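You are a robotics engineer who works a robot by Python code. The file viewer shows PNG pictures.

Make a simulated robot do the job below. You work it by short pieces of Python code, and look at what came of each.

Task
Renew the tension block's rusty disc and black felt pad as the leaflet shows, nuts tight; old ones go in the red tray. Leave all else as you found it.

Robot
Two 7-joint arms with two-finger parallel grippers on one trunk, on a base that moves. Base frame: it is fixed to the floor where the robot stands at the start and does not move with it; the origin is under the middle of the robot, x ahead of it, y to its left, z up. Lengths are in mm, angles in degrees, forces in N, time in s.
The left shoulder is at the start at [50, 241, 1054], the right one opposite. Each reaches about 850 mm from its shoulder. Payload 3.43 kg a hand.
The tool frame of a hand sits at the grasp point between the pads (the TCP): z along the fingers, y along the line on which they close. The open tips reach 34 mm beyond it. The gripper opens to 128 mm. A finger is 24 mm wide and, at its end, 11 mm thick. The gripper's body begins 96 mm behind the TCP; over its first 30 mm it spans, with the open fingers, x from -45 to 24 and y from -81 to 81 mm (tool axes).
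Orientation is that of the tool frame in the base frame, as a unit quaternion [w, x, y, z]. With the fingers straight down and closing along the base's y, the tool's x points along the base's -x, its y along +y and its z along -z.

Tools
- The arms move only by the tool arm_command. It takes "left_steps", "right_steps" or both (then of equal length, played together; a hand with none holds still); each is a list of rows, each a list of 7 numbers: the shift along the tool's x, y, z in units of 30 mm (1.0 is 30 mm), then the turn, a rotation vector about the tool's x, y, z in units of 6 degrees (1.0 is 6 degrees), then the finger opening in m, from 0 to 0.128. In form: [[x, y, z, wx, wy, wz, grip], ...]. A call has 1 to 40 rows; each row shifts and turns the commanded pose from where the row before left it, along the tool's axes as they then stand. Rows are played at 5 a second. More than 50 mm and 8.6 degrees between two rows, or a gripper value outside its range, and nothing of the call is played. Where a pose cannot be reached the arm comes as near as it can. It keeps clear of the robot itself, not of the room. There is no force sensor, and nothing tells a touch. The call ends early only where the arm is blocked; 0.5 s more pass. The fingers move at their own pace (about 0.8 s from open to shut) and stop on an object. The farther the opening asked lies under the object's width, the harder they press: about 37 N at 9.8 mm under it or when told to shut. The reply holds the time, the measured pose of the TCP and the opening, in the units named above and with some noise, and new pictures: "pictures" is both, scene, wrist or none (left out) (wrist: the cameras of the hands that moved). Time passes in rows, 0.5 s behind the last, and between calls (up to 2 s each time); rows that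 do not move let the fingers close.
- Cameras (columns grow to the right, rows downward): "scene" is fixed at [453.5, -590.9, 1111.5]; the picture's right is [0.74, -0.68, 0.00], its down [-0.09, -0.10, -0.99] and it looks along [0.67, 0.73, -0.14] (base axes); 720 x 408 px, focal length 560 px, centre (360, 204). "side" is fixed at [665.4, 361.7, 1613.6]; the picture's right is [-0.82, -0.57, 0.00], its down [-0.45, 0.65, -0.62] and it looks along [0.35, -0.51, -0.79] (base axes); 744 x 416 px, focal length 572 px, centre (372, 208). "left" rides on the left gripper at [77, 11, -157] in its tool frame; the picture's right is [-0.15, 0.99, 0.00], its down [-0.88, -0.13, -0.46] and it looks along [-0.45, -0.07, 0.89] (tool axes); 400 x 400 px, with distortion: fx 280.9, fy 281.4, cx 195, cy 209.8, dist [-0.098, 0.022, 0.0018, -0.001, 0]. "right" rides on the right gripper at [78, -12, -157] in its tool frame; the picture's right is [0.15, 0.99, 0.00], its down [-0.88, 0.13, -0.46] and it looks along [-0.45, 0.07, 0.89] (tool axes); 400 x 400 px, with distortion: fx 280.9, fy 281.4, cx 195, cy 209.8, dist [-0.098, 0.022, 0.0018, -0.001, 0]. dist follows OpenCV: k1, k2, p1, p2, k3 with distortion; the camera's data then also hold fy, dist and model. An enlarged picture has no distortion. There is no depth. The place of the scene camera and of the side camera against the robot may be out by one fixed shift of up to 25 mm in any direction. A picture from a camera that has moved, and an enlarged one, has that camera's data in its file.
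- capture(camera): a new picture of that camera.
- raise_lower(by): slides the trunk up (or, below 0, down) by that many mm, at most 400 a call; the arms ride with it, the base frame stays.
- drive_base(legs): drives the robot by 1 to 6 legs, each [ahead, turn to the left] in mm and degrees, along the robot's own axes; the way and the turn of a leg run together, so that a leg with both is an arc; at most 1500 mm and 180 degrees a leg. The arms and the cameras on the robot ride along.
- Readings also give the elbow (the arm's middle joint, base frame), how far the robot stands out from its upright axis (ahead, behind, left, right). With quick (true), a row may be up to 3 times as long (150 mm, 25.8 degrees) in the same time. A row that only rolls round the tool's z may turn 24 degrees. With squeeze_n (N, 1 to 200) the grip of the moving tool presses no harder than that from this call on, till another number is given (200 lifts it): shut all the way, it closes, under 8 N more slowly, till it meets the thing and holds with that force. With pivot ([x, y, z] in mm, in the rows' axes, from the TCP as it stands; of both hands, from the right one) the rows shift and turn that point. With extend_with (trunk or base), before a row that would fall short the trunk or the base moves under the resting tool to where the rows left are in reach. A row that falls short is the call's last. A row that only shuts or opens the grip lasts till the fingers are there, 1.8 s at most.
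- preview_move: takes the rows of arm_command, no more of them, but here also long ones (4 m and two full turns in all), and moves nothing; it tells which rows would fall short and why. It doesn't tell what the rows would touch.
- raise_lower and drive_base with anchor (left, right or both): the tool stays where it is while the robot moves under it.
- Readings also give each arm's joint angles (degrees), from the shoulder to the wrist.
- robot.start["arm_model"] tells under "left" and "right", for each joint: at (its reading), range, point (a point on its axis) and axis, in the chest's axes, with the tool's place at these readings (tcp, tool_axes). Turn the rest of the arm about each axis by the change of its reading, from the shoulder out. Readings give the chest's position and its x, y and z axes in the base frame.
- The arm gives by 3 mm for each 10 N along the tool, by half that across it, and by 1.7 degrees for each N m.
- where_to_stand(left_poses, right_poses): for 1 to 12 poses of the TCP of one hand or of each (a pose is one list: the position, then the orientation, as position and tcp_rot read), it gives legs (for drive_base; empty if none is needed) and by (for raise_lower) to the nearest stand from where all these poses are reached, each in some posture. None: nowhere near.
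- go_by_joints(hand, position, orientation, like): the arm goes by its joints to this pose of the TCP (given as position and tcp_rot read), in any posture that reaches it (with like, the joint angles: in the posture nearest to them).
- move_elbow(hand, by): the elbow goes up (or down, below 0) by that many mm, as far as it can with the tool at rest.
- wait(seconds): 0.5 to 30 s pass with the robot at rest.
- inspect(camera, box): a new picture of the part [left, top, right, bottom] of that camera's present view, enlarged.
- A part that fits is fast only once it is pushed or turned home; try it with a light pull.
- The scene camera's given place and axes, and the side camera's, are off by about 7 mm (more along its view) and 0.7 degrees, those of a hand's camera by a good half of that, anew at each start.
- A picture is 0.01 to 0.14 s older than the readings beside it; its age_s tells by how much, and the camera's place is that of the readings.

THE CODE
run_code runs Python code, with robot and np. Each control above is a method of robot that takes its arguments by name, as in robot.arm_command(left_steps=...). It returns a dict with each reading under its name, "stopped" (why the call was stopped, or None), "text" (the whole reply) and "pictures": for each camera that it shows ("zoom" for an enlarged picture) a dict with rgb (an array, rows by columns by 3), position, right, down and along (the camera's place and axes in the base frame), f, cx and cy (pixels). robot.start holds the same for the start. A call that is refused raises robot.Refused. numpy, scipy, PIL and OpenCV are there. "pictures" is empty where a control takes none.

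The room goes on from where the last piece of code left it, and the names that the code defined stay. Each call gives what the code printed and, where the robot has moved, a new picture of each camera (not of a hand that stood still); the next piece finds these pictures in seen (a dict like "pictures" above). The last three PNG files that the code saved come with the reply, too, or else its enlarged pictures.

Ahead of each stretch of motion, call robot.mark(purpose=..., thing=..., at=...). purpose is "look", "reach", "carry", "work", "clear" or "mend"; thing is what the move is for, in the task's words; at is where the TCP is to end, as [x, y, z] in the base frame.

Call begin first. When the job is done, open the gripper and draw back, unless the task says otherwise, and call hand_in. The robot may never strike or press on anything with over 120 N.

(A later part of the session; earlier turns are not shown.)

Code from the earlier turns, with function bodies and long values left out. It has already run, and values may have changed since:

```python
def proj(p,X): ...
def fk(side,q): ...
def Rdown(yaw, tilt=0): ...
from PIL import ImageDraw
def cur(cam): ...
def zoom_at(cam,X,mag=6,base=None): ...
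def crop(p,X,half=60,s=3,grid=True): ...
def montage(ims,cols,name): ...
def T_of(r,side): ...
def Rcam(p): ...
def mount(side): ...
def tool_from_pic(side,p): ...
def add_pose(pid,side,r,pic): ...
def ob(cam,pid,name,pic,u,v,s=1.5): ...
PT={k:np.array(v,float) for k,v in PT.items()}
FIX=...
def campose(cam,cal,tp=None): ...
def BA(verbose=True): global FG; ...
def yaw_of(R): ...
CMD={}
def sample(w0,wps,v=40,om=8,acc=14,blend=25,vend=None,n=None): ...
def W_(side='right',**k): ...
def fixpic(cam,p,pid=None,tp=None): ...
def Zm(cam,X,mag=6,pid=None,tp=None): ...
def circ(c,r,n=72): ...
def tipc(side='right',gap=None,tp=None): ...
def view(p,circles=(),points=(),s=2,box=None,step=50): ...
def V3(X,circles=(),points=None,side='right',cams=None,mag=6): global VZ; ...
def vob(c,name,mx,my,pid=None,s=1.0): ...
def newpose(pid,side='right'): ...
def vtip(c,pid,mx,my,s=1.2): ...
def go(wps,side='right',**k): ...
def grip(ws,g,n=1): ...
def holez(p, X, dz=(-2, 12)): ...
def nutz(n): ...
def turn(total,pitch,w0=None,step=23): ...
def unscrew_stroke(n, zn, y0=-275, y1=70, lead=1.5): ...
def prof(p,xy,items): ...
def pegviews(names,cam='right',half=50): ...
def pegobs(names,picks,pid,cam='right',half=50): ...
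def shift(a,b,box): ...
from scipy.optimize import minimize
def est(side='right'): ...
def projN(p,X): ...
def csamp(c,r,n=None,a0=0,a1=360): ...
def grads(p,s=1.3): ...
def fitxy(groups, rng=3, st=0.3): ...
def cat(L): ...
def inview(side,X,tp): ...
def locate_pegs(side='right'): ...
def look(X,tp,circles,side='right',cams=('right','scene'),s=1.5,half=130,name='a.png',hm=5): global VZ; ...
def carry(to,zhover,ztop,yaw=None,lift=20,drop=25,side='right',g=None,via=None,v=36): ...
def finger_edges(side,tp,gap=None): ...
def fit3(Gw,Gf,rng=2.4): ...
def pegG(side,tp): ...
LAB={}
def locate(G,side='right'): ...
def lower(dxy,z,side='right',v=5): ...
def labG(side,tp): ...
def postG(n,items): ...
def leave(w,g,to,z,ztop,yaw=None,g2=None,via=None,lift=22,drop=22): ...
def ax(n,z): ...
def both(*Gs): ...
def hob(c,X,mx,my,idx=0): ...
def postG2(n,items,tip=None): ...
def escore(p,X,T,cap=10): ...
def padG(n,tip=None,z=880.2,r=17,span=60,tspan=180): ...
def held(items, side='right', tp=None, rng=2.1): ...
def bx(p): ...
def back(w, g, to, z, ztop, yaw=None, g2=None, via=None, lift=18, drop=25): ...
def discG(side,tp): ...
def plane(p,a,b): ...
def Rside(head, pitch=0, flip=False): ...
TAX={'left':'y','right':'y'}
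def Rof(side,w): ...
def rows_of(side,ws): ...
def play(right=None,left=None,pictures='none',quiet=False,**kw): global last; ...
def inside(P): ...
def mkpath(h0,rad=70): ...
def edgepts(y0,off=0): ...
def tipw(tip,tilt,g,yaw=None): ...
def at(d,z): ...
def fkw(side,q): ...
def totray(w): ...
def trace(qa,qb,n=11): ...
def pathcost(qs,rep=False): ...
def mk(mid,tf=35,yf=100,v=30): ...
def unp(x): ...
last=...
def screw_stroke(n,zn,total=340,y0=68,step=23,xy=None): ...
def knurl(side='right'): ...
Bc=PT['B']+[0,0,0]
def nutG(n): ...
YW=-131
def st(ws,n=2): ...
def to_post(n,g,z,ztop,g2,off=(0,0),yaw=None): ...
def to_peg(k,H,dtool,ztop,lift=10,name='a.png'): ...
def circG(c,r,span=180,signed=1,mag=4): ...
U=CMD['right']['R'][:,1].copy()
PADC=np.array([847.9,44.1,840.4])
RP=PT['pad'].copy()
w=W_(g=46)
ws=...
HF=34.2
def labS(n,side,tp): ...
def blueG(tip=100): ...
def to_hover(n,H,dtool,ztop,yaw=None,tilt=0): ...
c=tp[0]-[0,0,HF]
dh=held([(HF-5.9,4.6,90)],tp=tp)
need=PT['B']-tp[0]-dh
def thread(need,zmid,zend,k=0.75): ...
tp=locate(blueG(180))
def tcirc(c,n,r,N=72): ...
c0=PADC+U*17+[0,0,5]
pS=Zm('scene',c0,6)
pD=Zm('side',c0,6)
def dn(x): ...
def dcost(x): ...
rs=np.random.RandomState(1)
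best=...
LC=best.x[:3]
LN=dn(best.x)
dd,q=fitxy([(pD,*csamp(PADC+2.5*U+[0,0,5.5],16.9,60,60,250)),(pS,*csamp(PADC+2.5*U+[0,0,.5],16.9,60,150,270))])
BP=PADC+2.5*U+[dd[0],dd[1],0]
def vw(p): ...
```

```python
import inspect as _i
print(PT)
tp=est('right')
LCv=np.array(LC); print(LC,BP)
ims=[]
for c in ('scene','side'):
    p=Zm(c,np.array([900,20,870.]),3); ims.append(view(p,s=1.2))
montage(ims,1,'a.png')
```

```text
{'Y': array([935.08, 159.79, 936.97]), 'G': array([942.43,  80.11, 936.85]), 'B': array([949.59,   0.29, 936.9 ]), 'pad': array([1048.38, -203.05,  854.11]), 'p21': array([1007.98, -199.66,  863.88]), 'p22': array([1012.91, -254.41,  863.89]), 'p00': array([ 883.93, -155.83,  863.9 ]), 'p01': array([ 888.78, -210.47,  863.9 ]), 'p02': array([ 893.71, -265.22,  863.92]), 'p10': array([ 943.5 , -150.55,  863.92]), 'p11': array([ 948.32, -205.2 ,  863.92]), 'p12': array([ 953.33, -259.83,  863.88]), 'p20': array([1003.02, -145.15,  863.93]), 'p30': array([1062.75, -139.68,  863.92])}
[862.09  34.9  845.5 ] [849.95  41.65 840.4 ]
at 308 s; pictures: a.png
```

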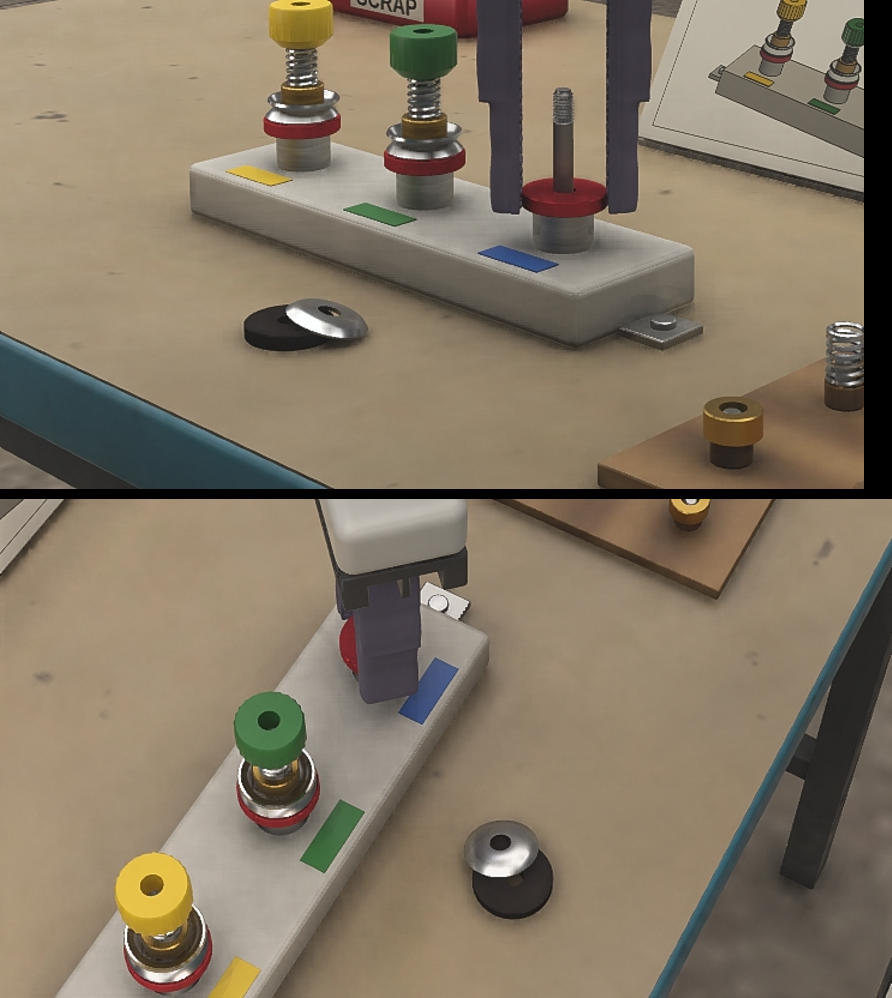

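```python
U=np.array([np.cos(np.radians(-35)),np.sin(np.radians(-35)),0]); LCv=np.array(LC,float)
T=LCv+6.5*U
robot.mark(purpose='clear',thing='new red felt pad',at=[950,0,980])
w=W_(g=43)
ws=[w]+sample(w,[[w[0],w[1],982,-140,0,43],[T[0],T[1],982,-205,0,43],[T[0],T[1],888,-215,0,43]],v=36,om=8.2,acc=12,blend=[12,30],vend=6)
print(len(ws)); print(np.round(ws,1))
pv=robot.preview_move(right_steps=rows_of('right',st(ws))); print(pv['text'][:400])
```

```text
18
[[ 950.1    0.1  912.6 -131.     0.    43. ]
 [ 950.1    0.1  919.4 -131.9    0.    43. ]
 [ 950.1    0.1  937.2 -134.2    0.    43. ]
 [ 950.1    0.1  966.1 -137.9    0.    43. ]
 [ 943.7    2.5  982.  -145.1    0.    43. ]
 [ 933.6    6.3  982.  -152.9    0.    43. ]
 [ 923.6   10.1  982.  -160.8    0.    43. ]
 [ 913.6   13.8  982.  -168.7    0.    43. ]
 [ 903.6   17.6  982.  -176.6    0.    43. ]
 [ 893.6   21.3  982.  -184.4    0.    43. ]
 [ 883.6   25.1  982.  -192.3    0.    43. ]
 [ 873.6   28.8  981.2 -200.2    0.    43. ]
 [ 867.7   31.1  961.5 -207.     0.    43. ]
 [ 867.4   31.2  935.7 -209.9    0.    43. ]
 [ 867.4   31.2  915.5 -212.1    0.    43. ]
 [ 867.4   31.2  900.8 -213.6    0.    43. ]
 [ 867.4   31.2  891.7 -214.6    0.    43. ]
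 [ 867.4   31.2  888.  -215.     0.    43. ]]
every row is in reach
at 308 s; pictures: scene, side
```

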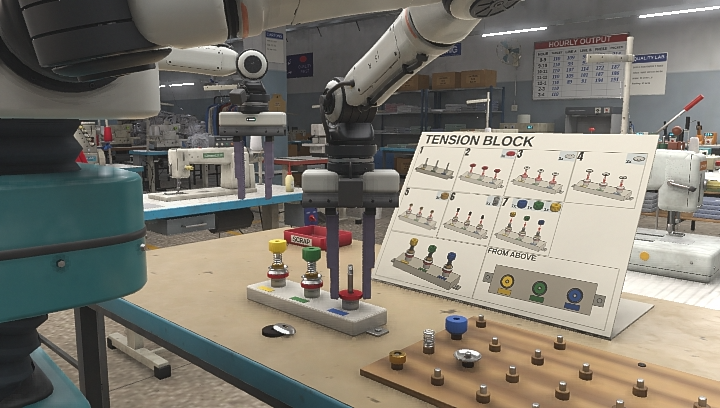

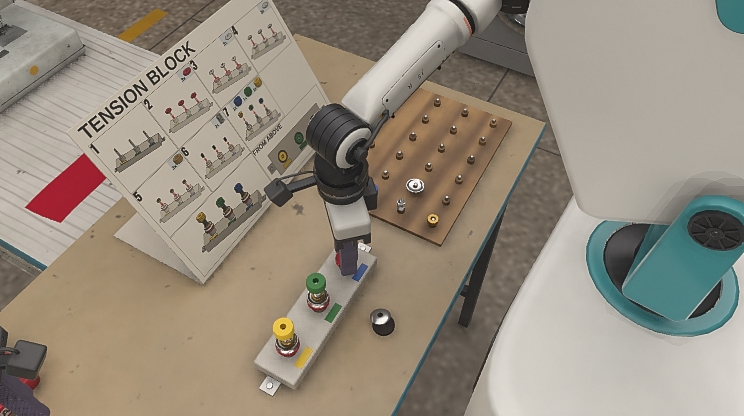

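```python
play(right=ws[:1],quiet=True)
robot.mark(purpose='reach',thing='lower disc of the blue post',at=[float(T[0]),float(T[1]),874])
play(right=st(ws[1:]))
tp=est('right')
nrm=np.array([np.sin(np.radians(15.4))*U[0],np.sin(np.radians(15.4))*U[1],np.cos(np.radians(15.4))])
BPt=np.array([850.7,43.3,846.3])
ims=[]
for c in ('right','scene','side'):
    p=Zm(c,LCv,6 if c in FIX else 4,tp=None if c in FIX else tp)
    P=list(tcirc(LCv,nrm,16,24)[0])
    if c in FIX:
        u,v=proj(p,LCv); box=(int(u-130),int(v-150),int(u+130),int(v+110)); s=600/260
    else: box=(0,0,400,400); s=1.5
    ims.append(view(p,[(BPt,17)],list(tipc('right',tp=tp))+P,s,box))
montage(ims,3,'a.png')
```

```text
right t 313.2 cmd [ 867.41   31.18  888.   -215.      0.     43.  ] est-cmd [ 0.04 -1.06  0.2 ] rot [-0.2   0.1   0.22] gap 42.9 j [110, 15, -125, 118, -86, 56, 132]
at 313 s; pictures: scene, right, side, a.png
```

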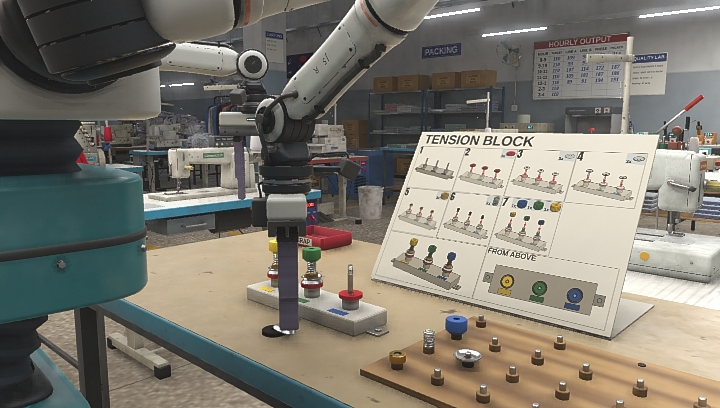

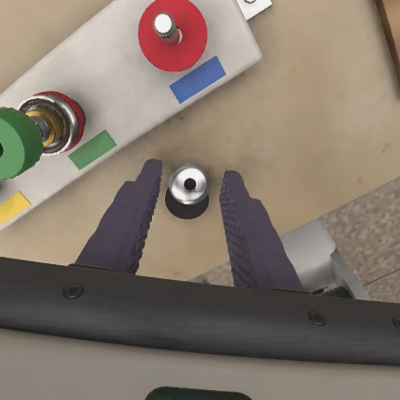

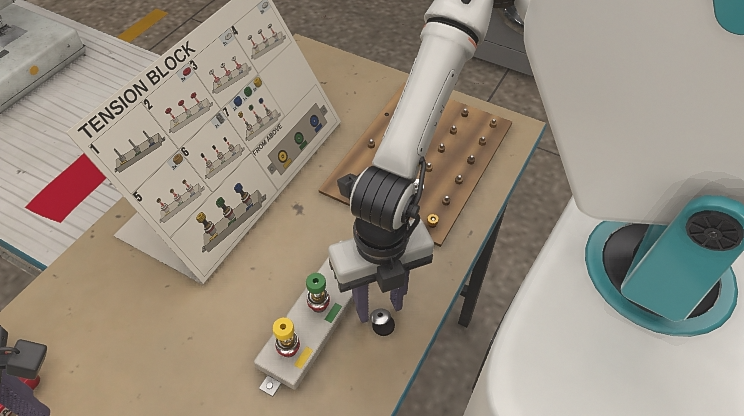

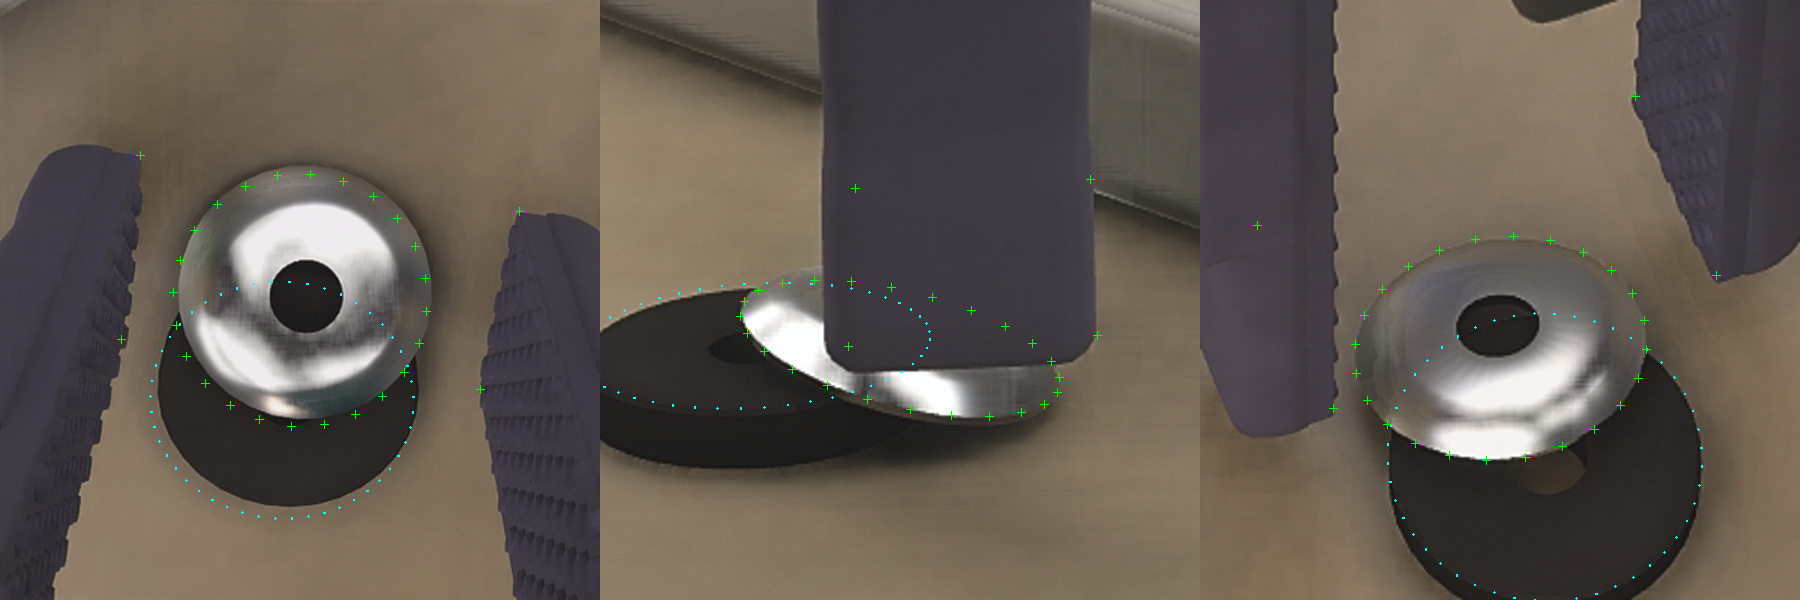

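```python
ws=lower(1.0*U[:2],873.5,v=6)
play(right=st(ws,1))
def lookdisc(C,name='a.png',extra=[]):
    tp=est('right'); ims=[]
    for c in ('right','scene','side'):
        p=Zm(c,C,6 if c in FIX else 4,tp=None if c in FIX else tp)
        P=list(tcirc(C,nrm,16,24)[0])
        if c in FIX:
            u,v=proj(p,C); box=(int(u-130),int(v-150),int(u+130),int(v+110)); s=600/260
        else: box=(0,0,400,400); s=1.5
        ims.append(view(p,extra,list(tipc('right',tp=tp))+P,s,box))
    montage(ims,3,name)
lookdisc(LCv,extra=[(BPt,17)])
```

```text
right t 314.5 cmd [ 868.23   30.6   873.5  -215.      0.     43.  ] est-cmd [ 0.34 -1.2  -0.02] rot [-0.2  -0.02  0.22] gap 42.4 j [108, 14, -127, 117, -88, 54, 132]
at 315 s; pictures: scene, right, side, a.png
```

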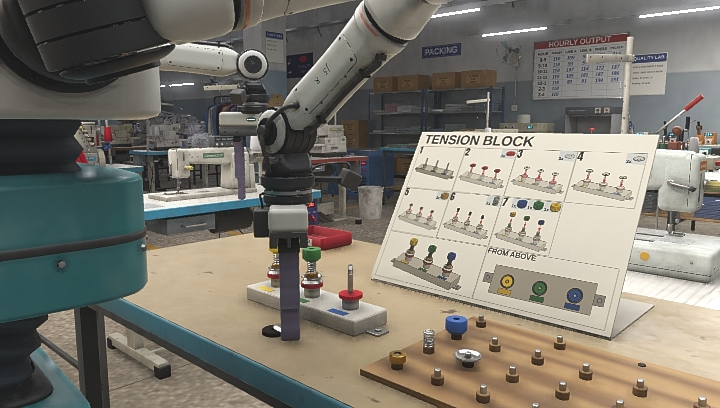

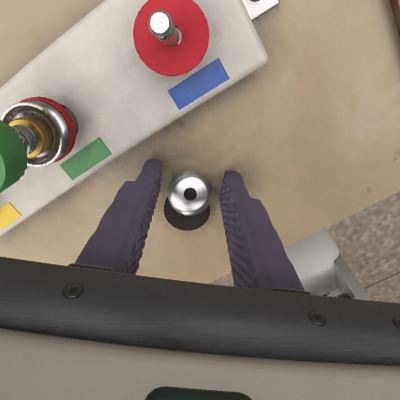

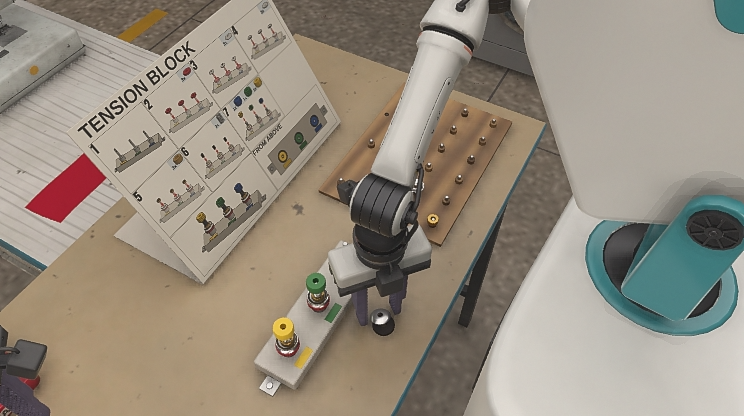

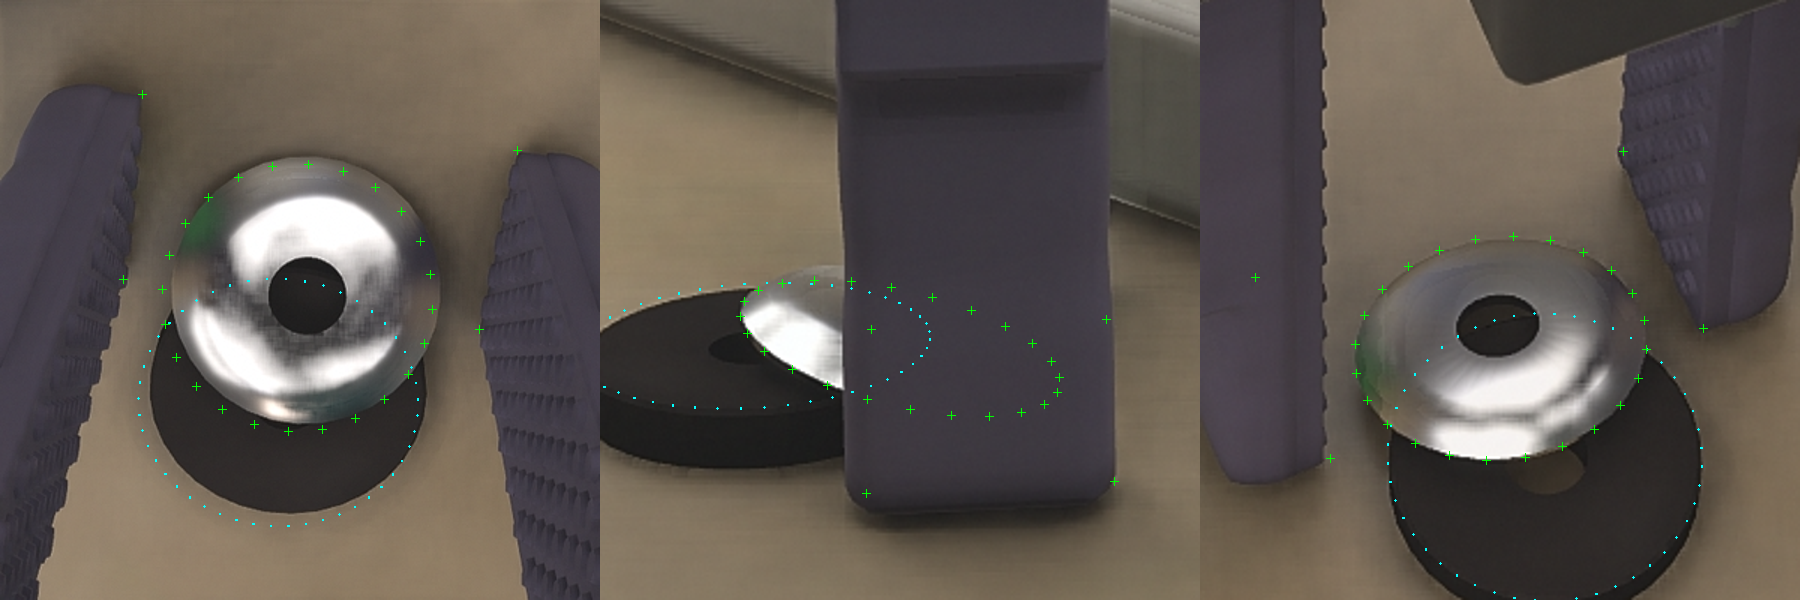

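```python
play(right=[W_(g=26),W_(g=26)])
lookdisc(LCv,extra=[(BPt,17)])
```

```text
right t 315.5 cmd [ 868.23   30.6   873.5  -215.      0.     26.  ] est-cmd [ 0.37 -1.21  0.02] rot [-0.17 -0.04  0.23] gap 30.6 j [108, 14, -127, 117, -88, 54, 132]
at 316 s; pictures: scene, right, side, a.png
```

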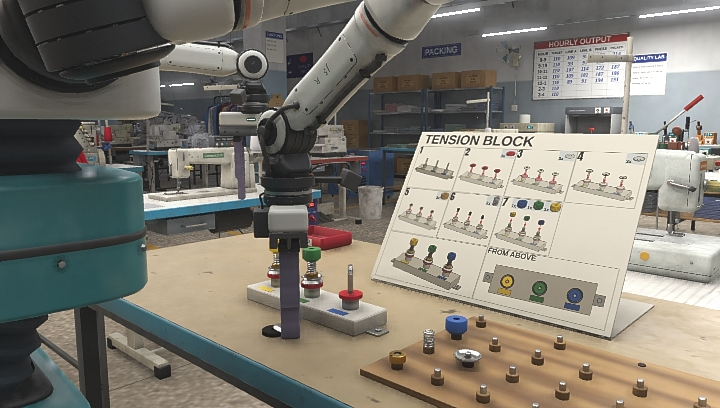

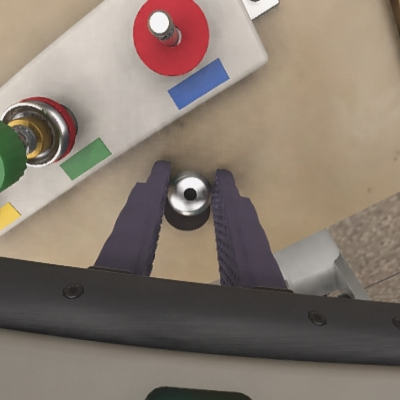

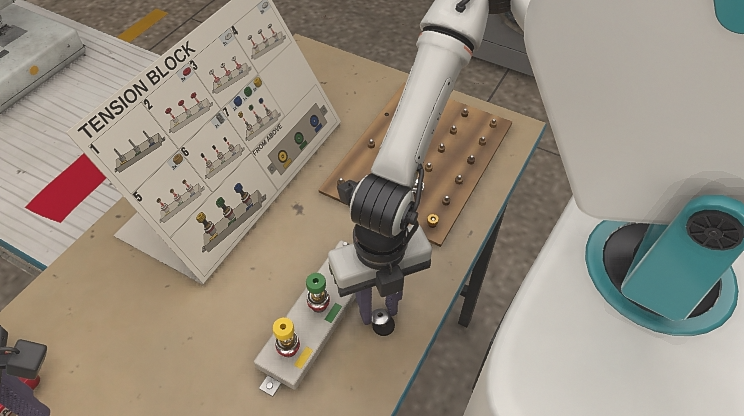

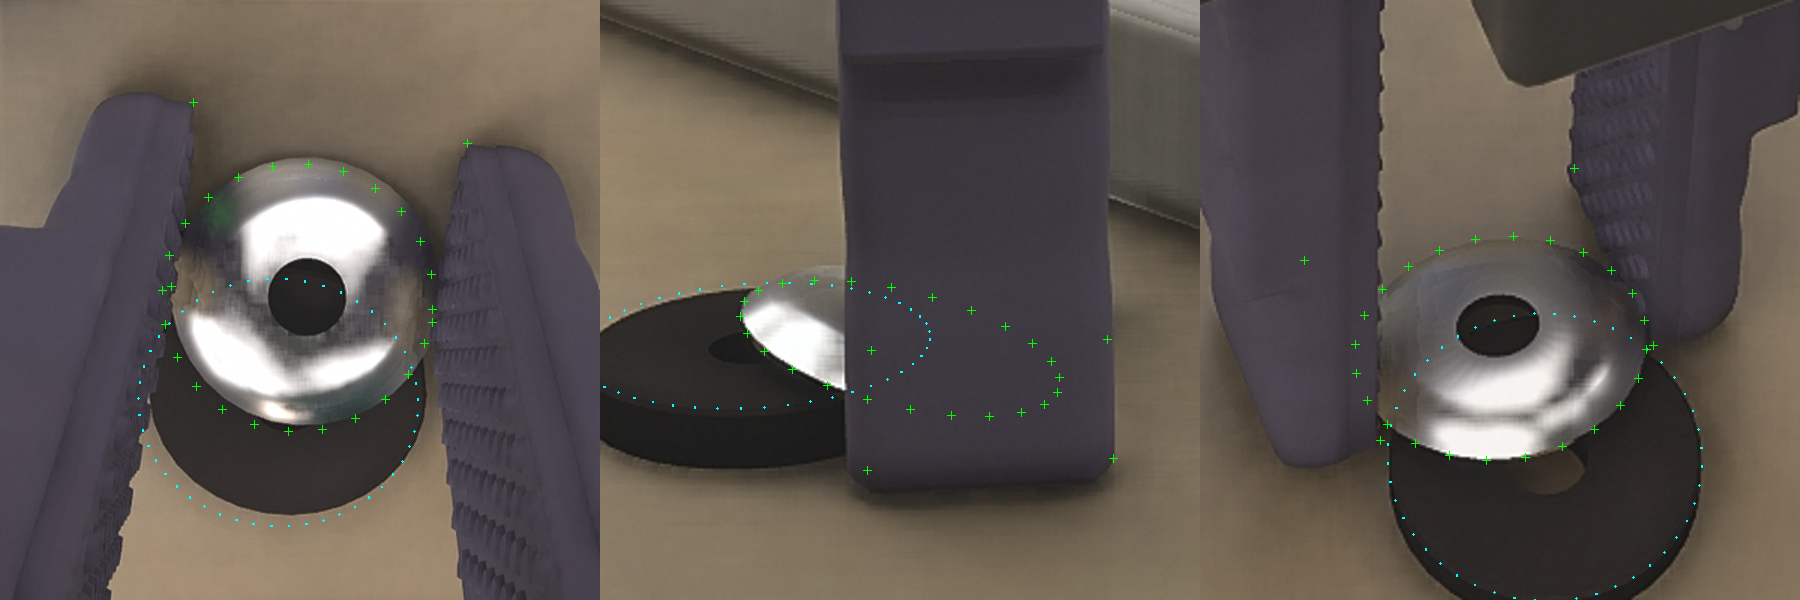

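```python
tp0=est('right'); ct=tp0[1].T@(LCv-tp0[0])+[1.0,0.9,0]; nt=tp0[1].T@nrm; print(ct,nt)
robot.mark(purpose='carry',thing='lower disc of the blue post',at=[950,0,923])
w=CMD['right']['w']
play(right=sample(w,[W_(z=915)],v=16,acc=4,vend=8))
tp=est('right'); C=tp[0]+tp[1]@ct
lookdisc(C,extra=[(BPt,17)])
```

```text
[-7.55  0.03 28.  ] [ 0.27  0.   -0.96]
right t 317.2 cmd [ 868.23   30.6   915.   -215.      0.     26.  ] est-cmd [ 0.97 -0.68  0.02] rot [-0.1   0.    0.18] gap 30.6 j [113, 17, -123, 119, -82, 58, 129]
at 317 s; pictures: scene, right, side, a.png
```

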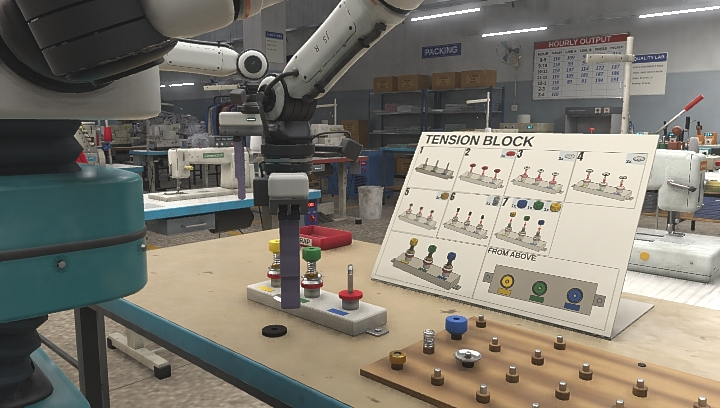

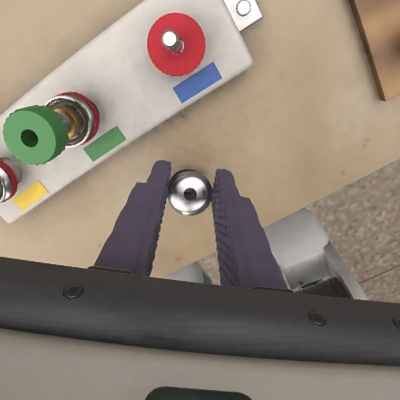

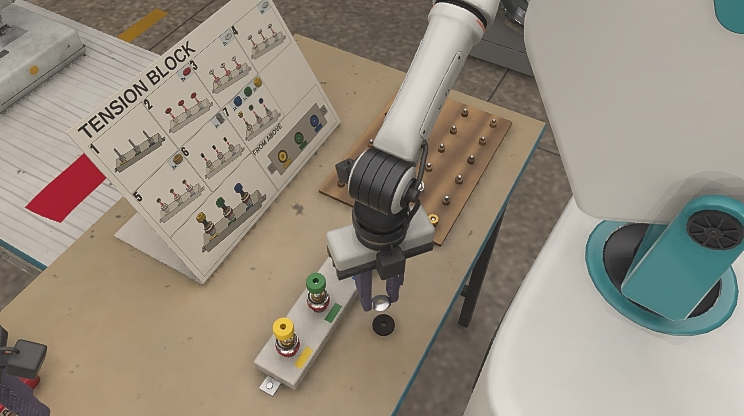

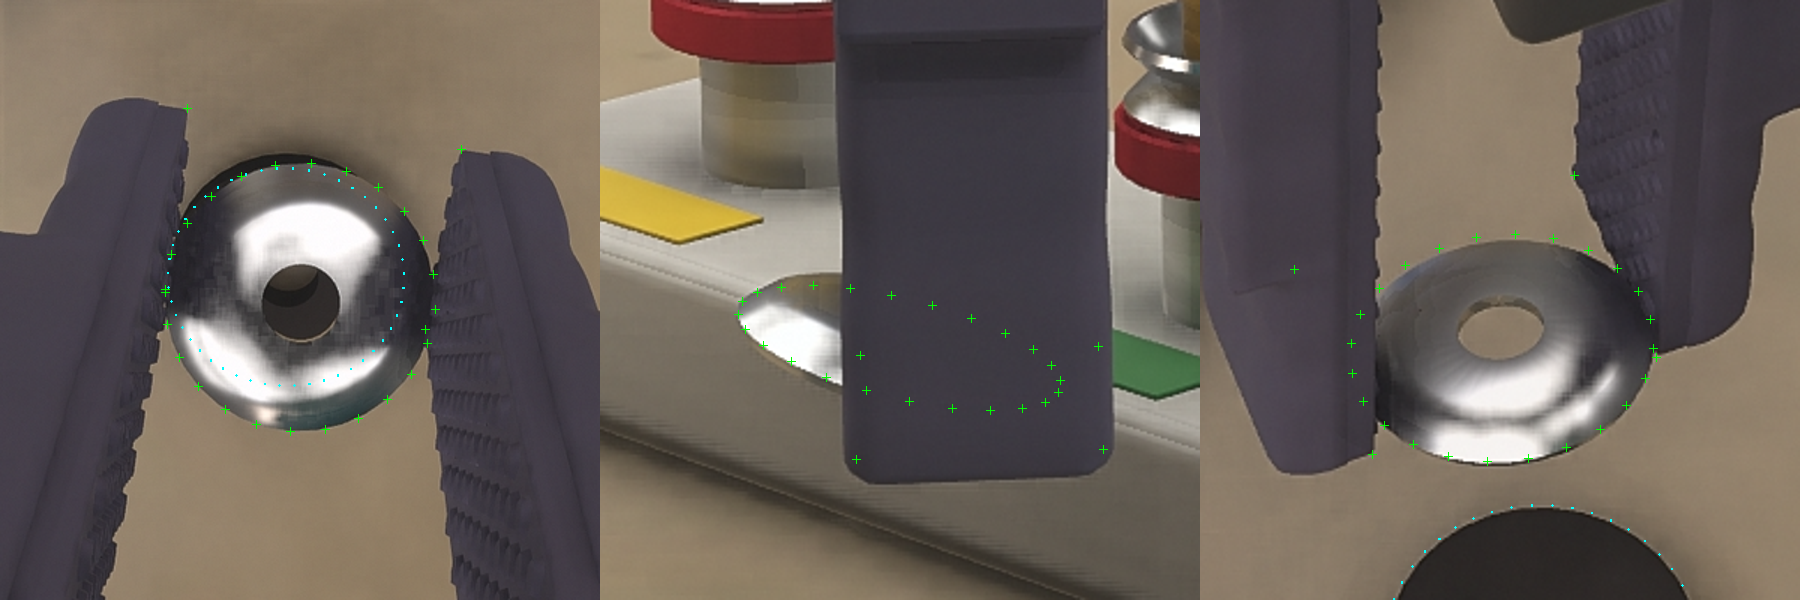

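```python
ht=ct+3.0*nt; print(ht)
t=PT['B']-Rdown(YW)@np.array([ht[0],ht[1],0]); w=CMD['right']['w']
ws=sample(w,[[w[0],w[1],972,-200,0,26],[t[0],t[1],972,YW,0,26],[t[0],t[1],926.9+ht[2]+3.0,YW,0,26]],v=24,om=7.5,acc=7,blend=[25,8],vend=4)
print(len(ws)); print(np.round(ws,1))
play(right=st(ws))
tp=est('right'); C=tp[0]+tp[1]@ct; nrm=tp[1]@nt
look(ax('B',926.9),tp,[(ax('B',926.9),3),(tp[0]+tp[1]@ht,4.5),(ax('B',886.1),17)],cams=('right','scene','side'),hm=6)
```

```text
[-6.75  0.04 25.11]
17
[[ 868.2   30.6  919.1 -213.9    0.    26. ]
 [ 868.2   30.6  929.6 -211.1    0.    26. ]
 [ 868.2   30.6  946.7 -206.6    0.    26. ]
 [ 870.6   29.9  965.6 -199.8    0.    26. ]
 [ 877.6   27.9  972.  -192.5    0.    26. ]
 [ 886.6   25.2  972.  -185.3    0.    26. ]
 [ 895.6   22.6  972.  -178.     0.    26. ]
 [ 904.6   19.9  972.  -170.8    0.    26. ]
 [ 913.6   17.3  972.  -163.5    0.    26. ]
 [ 922.6   14.6  972.  -156.3    0.    26. ]
 [ 931.6   12.   972.  -149.     0.    26. ]
 [ 939.8    9.6  972.  -142.4    0.    26. ]
 [ 946.6    7.6  972.  -137.     0.    26. ]
 [ 951.9    6.   971.8 -132.7    0.    26. ]
 [ 954.     5.4  963.7 -131.     0.    26. ]
 [ 954.     5.4  957.5 -131.     0.    26. ]
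 [ 954.     5.4  955.  -131.     0.    26. ]]
right t 321.1 cmd [ 953.99    5.41  955.01 -131.      0.     26.  ] est-cmd [-0.46 -0.79 -0.03] rot [-0.22  0.02  0.16] gap 30.6 j [108, 25, -113, 105, -78, 72, 27]
at 321 s; pictures: scene, right, side, a.png
```

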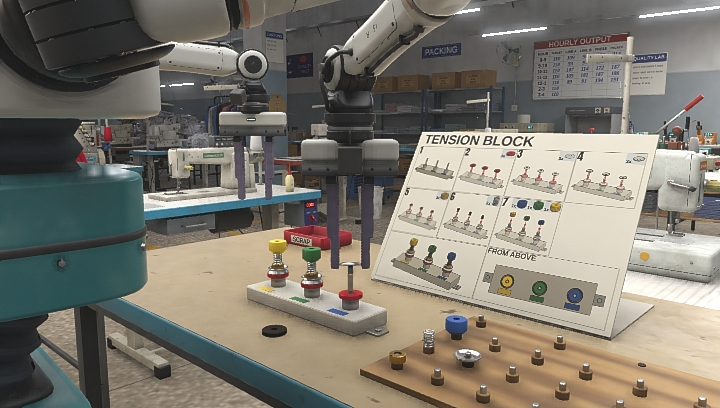

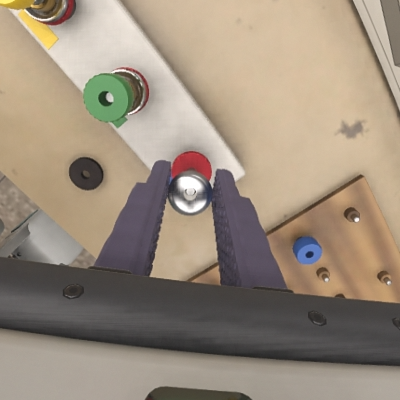

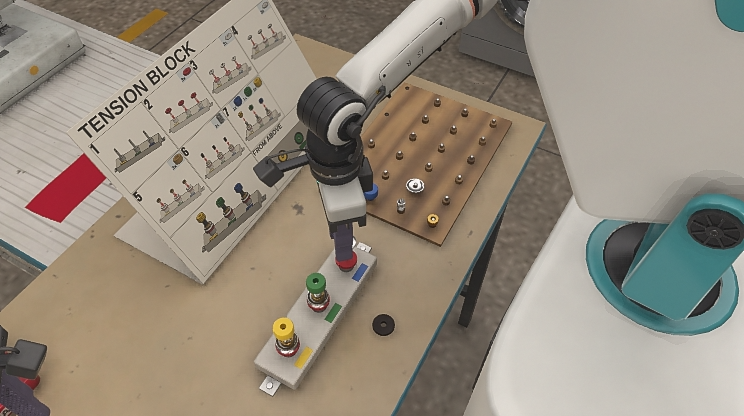

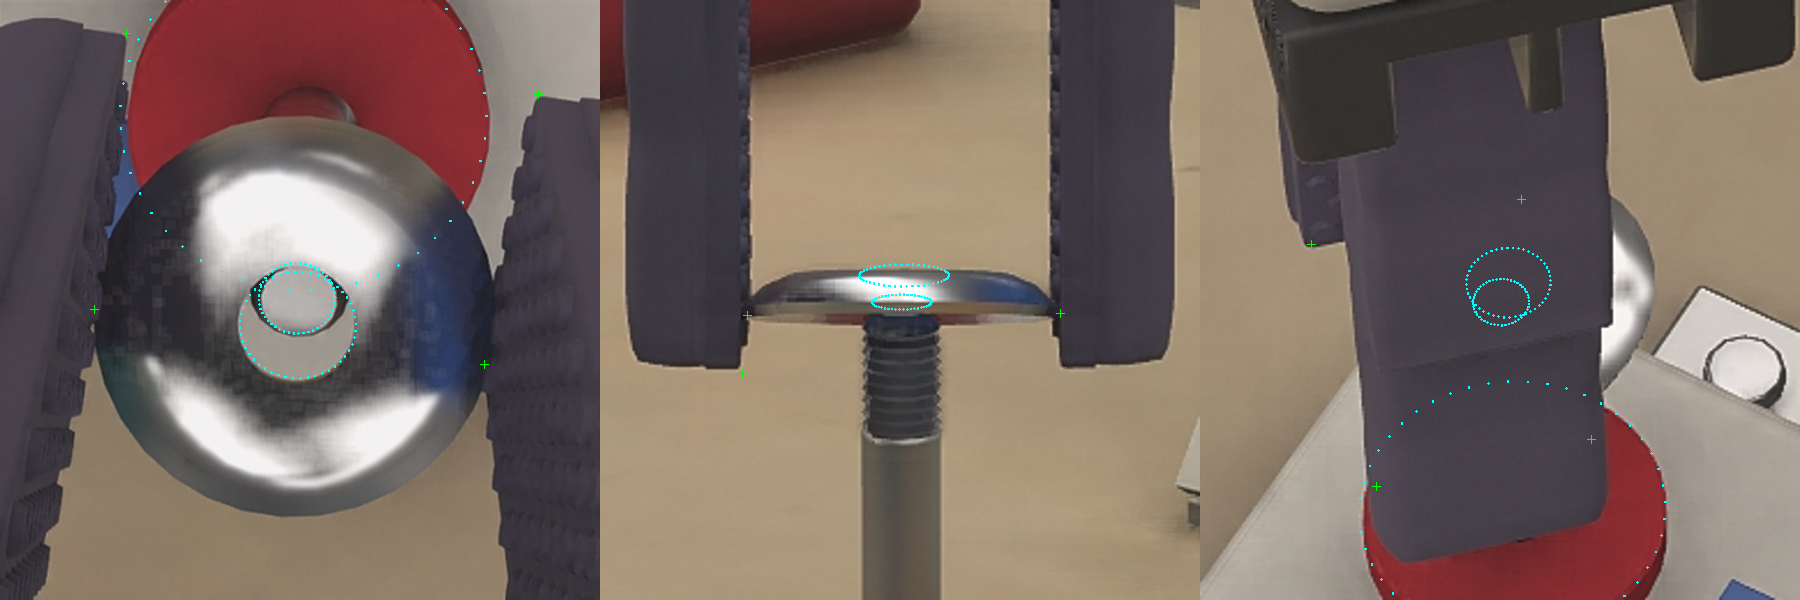

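```python
need=(PT['B']-(tp[0]+tp[1]@ht))[:2]; print(need)
robot.mark(purpose='carry',thing='lower disc of the blue post',at=[954.5,6,920.5])
play(right=lower(need*0.85,944,v=3.5))
tp=est('right')
look(ax('B',920),tp,[(ax('B',926.9),3),(tp[0]+tp[1]@ht,4.5)],cams=('right','scene'),hm=6)
```

```text
[0.45 0.9 ]
right t 322.4 cmd [ 954.37    6.18  944.   -131.      0.     26.  ] est-cmd [ 0.25 -1.54  1.26] rot [-0.18  0.01  0.12] gap 30.6 j [106, 25, -114, 105, -79, 71, 27]
at 322 s; pictures: scene, right, side, a.png
```

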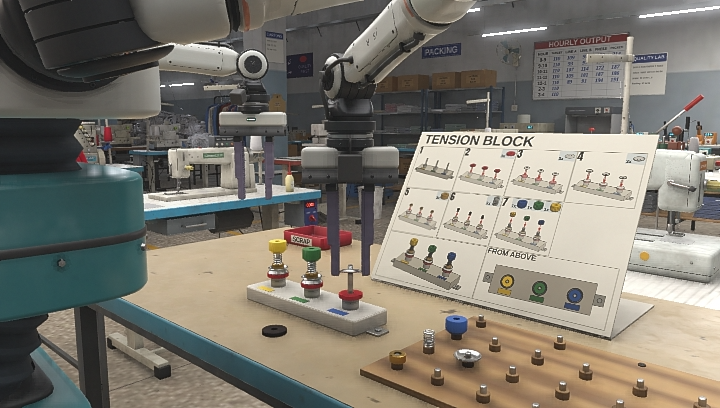

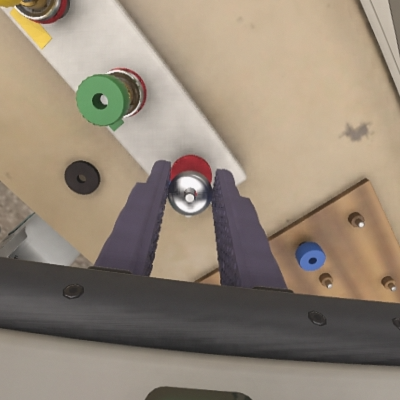

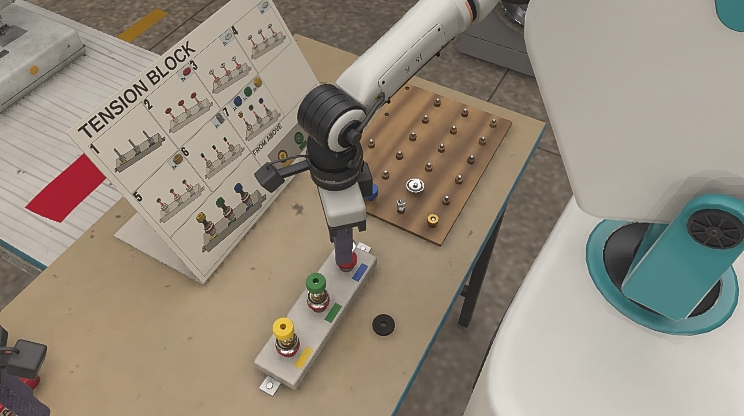

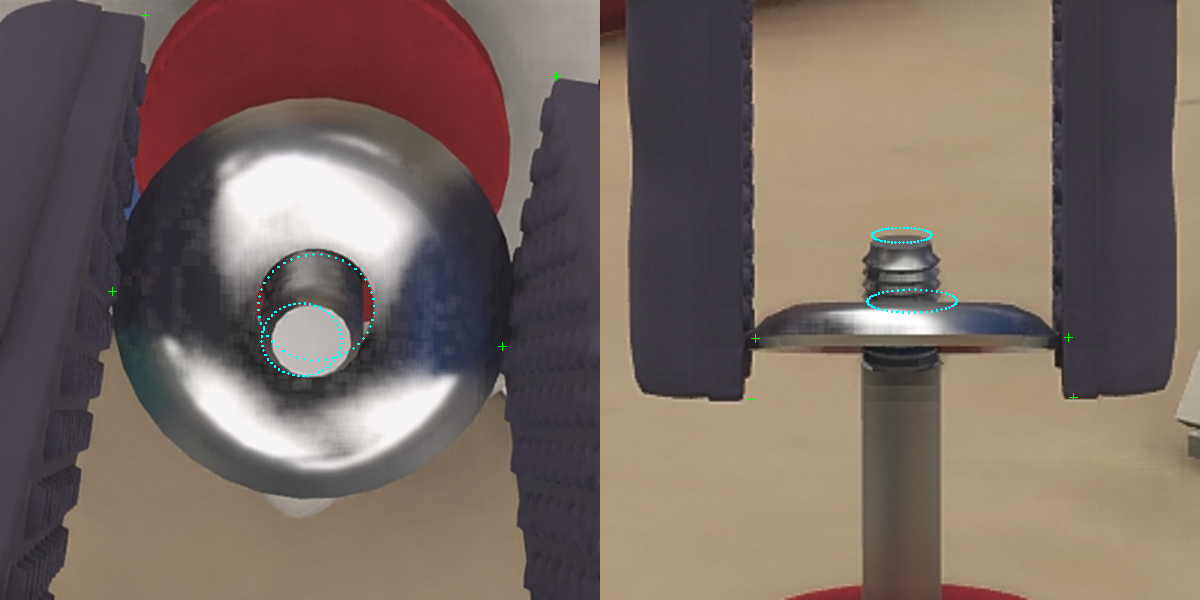

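```python
w=CMD['right']['w']
play(right=st(sample(w,[W_(dx=-0.3,dy=0.4,z=919.8)],v=7,acc=4,vend=3),1))
tp=est('right')
look(ax('B',892),tp,[(ax('B',886.1),17),(tp[0]+tp[1]@ht,4.5)],cams=('right','scene'),hm=6)
# black pad, now seen whole
ims=[]
for c in ('scene','side'):
    p=Zm(c,BPt,6); p['signed']=1
    d,q=fitxy([(p,*csamp(BPt,17,80))],2.5); print(c,d,q)
    u,v=proj(p,BPt); ims.append(view(p,[(BPt,17),(BPt,4.5),(BPt-[0,0,5.9],17)],[],600/260,(int(u-130),int(v-130),int(u+130),int(v+130))))
montage(ims,2,'b.png'); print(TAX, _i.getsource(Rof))
```

```text
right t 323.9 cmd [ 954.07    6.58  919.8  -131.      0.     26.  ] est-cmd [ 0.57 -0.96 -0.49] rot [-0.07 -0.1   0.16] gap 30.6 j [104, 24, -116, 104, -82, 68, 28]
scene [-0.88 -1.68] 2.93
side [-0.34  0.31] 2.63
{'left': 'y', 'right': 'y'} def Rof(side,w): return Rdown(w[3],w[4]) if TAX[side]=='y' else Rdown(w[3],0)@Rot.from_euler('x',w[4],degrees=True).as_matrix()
at 324 s; pictures: scene, right, side, a.png, b.png
```

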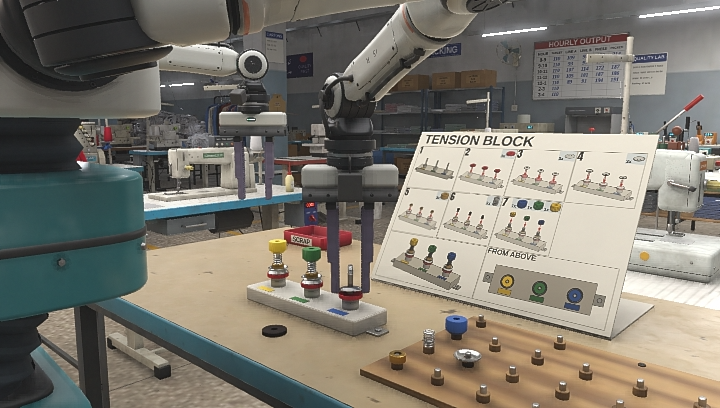

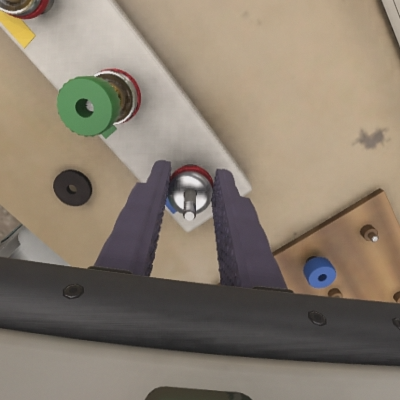

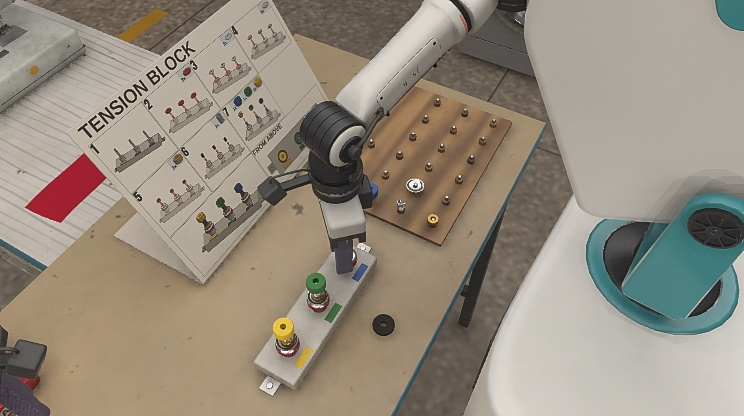

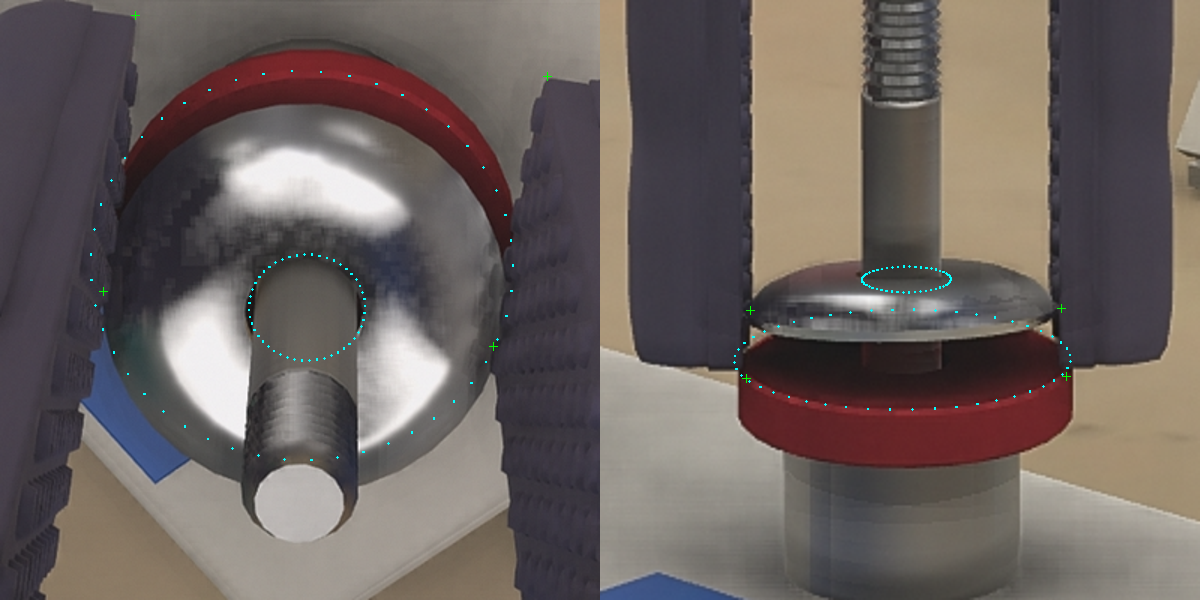

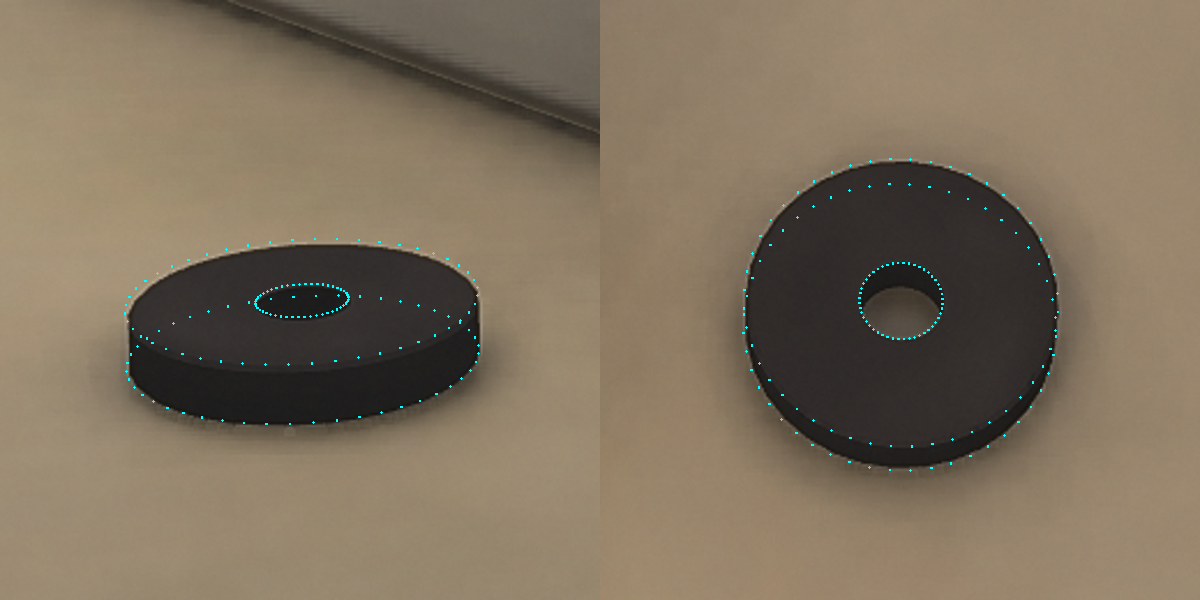

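```python
robot.mark(purpose='clear',thing='lower disc of the blue post',at=[954,6,976])
ws=back(CMD['right']['w'],40,PT['p11'],887.6,976,g2=42,via=[945,-75])
play(right=ws[:1],quiet=True)
robot.mark(purpose='reach',thing='upper disc of the blue post',at=[float(PT['p11'][0]),float(PT['p11'][1]),888])
play(right=st(ws[1:]))
tp=locate(pegG)
look(PT['p11'],tp,[(ax('p11',859.6),16),(PT['p11'],2.75)],cams=('right','scene'),hm=5)
ims=[]
for n in ('G','B'):
    p=Zm('scene',ax(n,900),6); u,v=proj(p,ax(n,900)); ims.append(view(p,[],[],1.8,(int(u-150),int(max(0,v-200)),int(u+150),int(max(0,v-200)+400))))
montage(ims,2,'b.png')
```

```text
right t 327.8 cmd [ 948.32 -205.2   887.6  -131.      0.     42.  ] est-cmd [ 1.13 -1.35  1.53] rot [-0.05  0.15  0.32] gap 41.6 j [106, 58, -125, 112, -90, 67, 2]
groups 2 shift [-0.87  1.56 -0.81] q 1.99 true [ 948.58 -204.99  888.32] true-cmd [0.26 0.21 0.72]
at 328 s; pictures: scene, right, side, a.png, b.png
```

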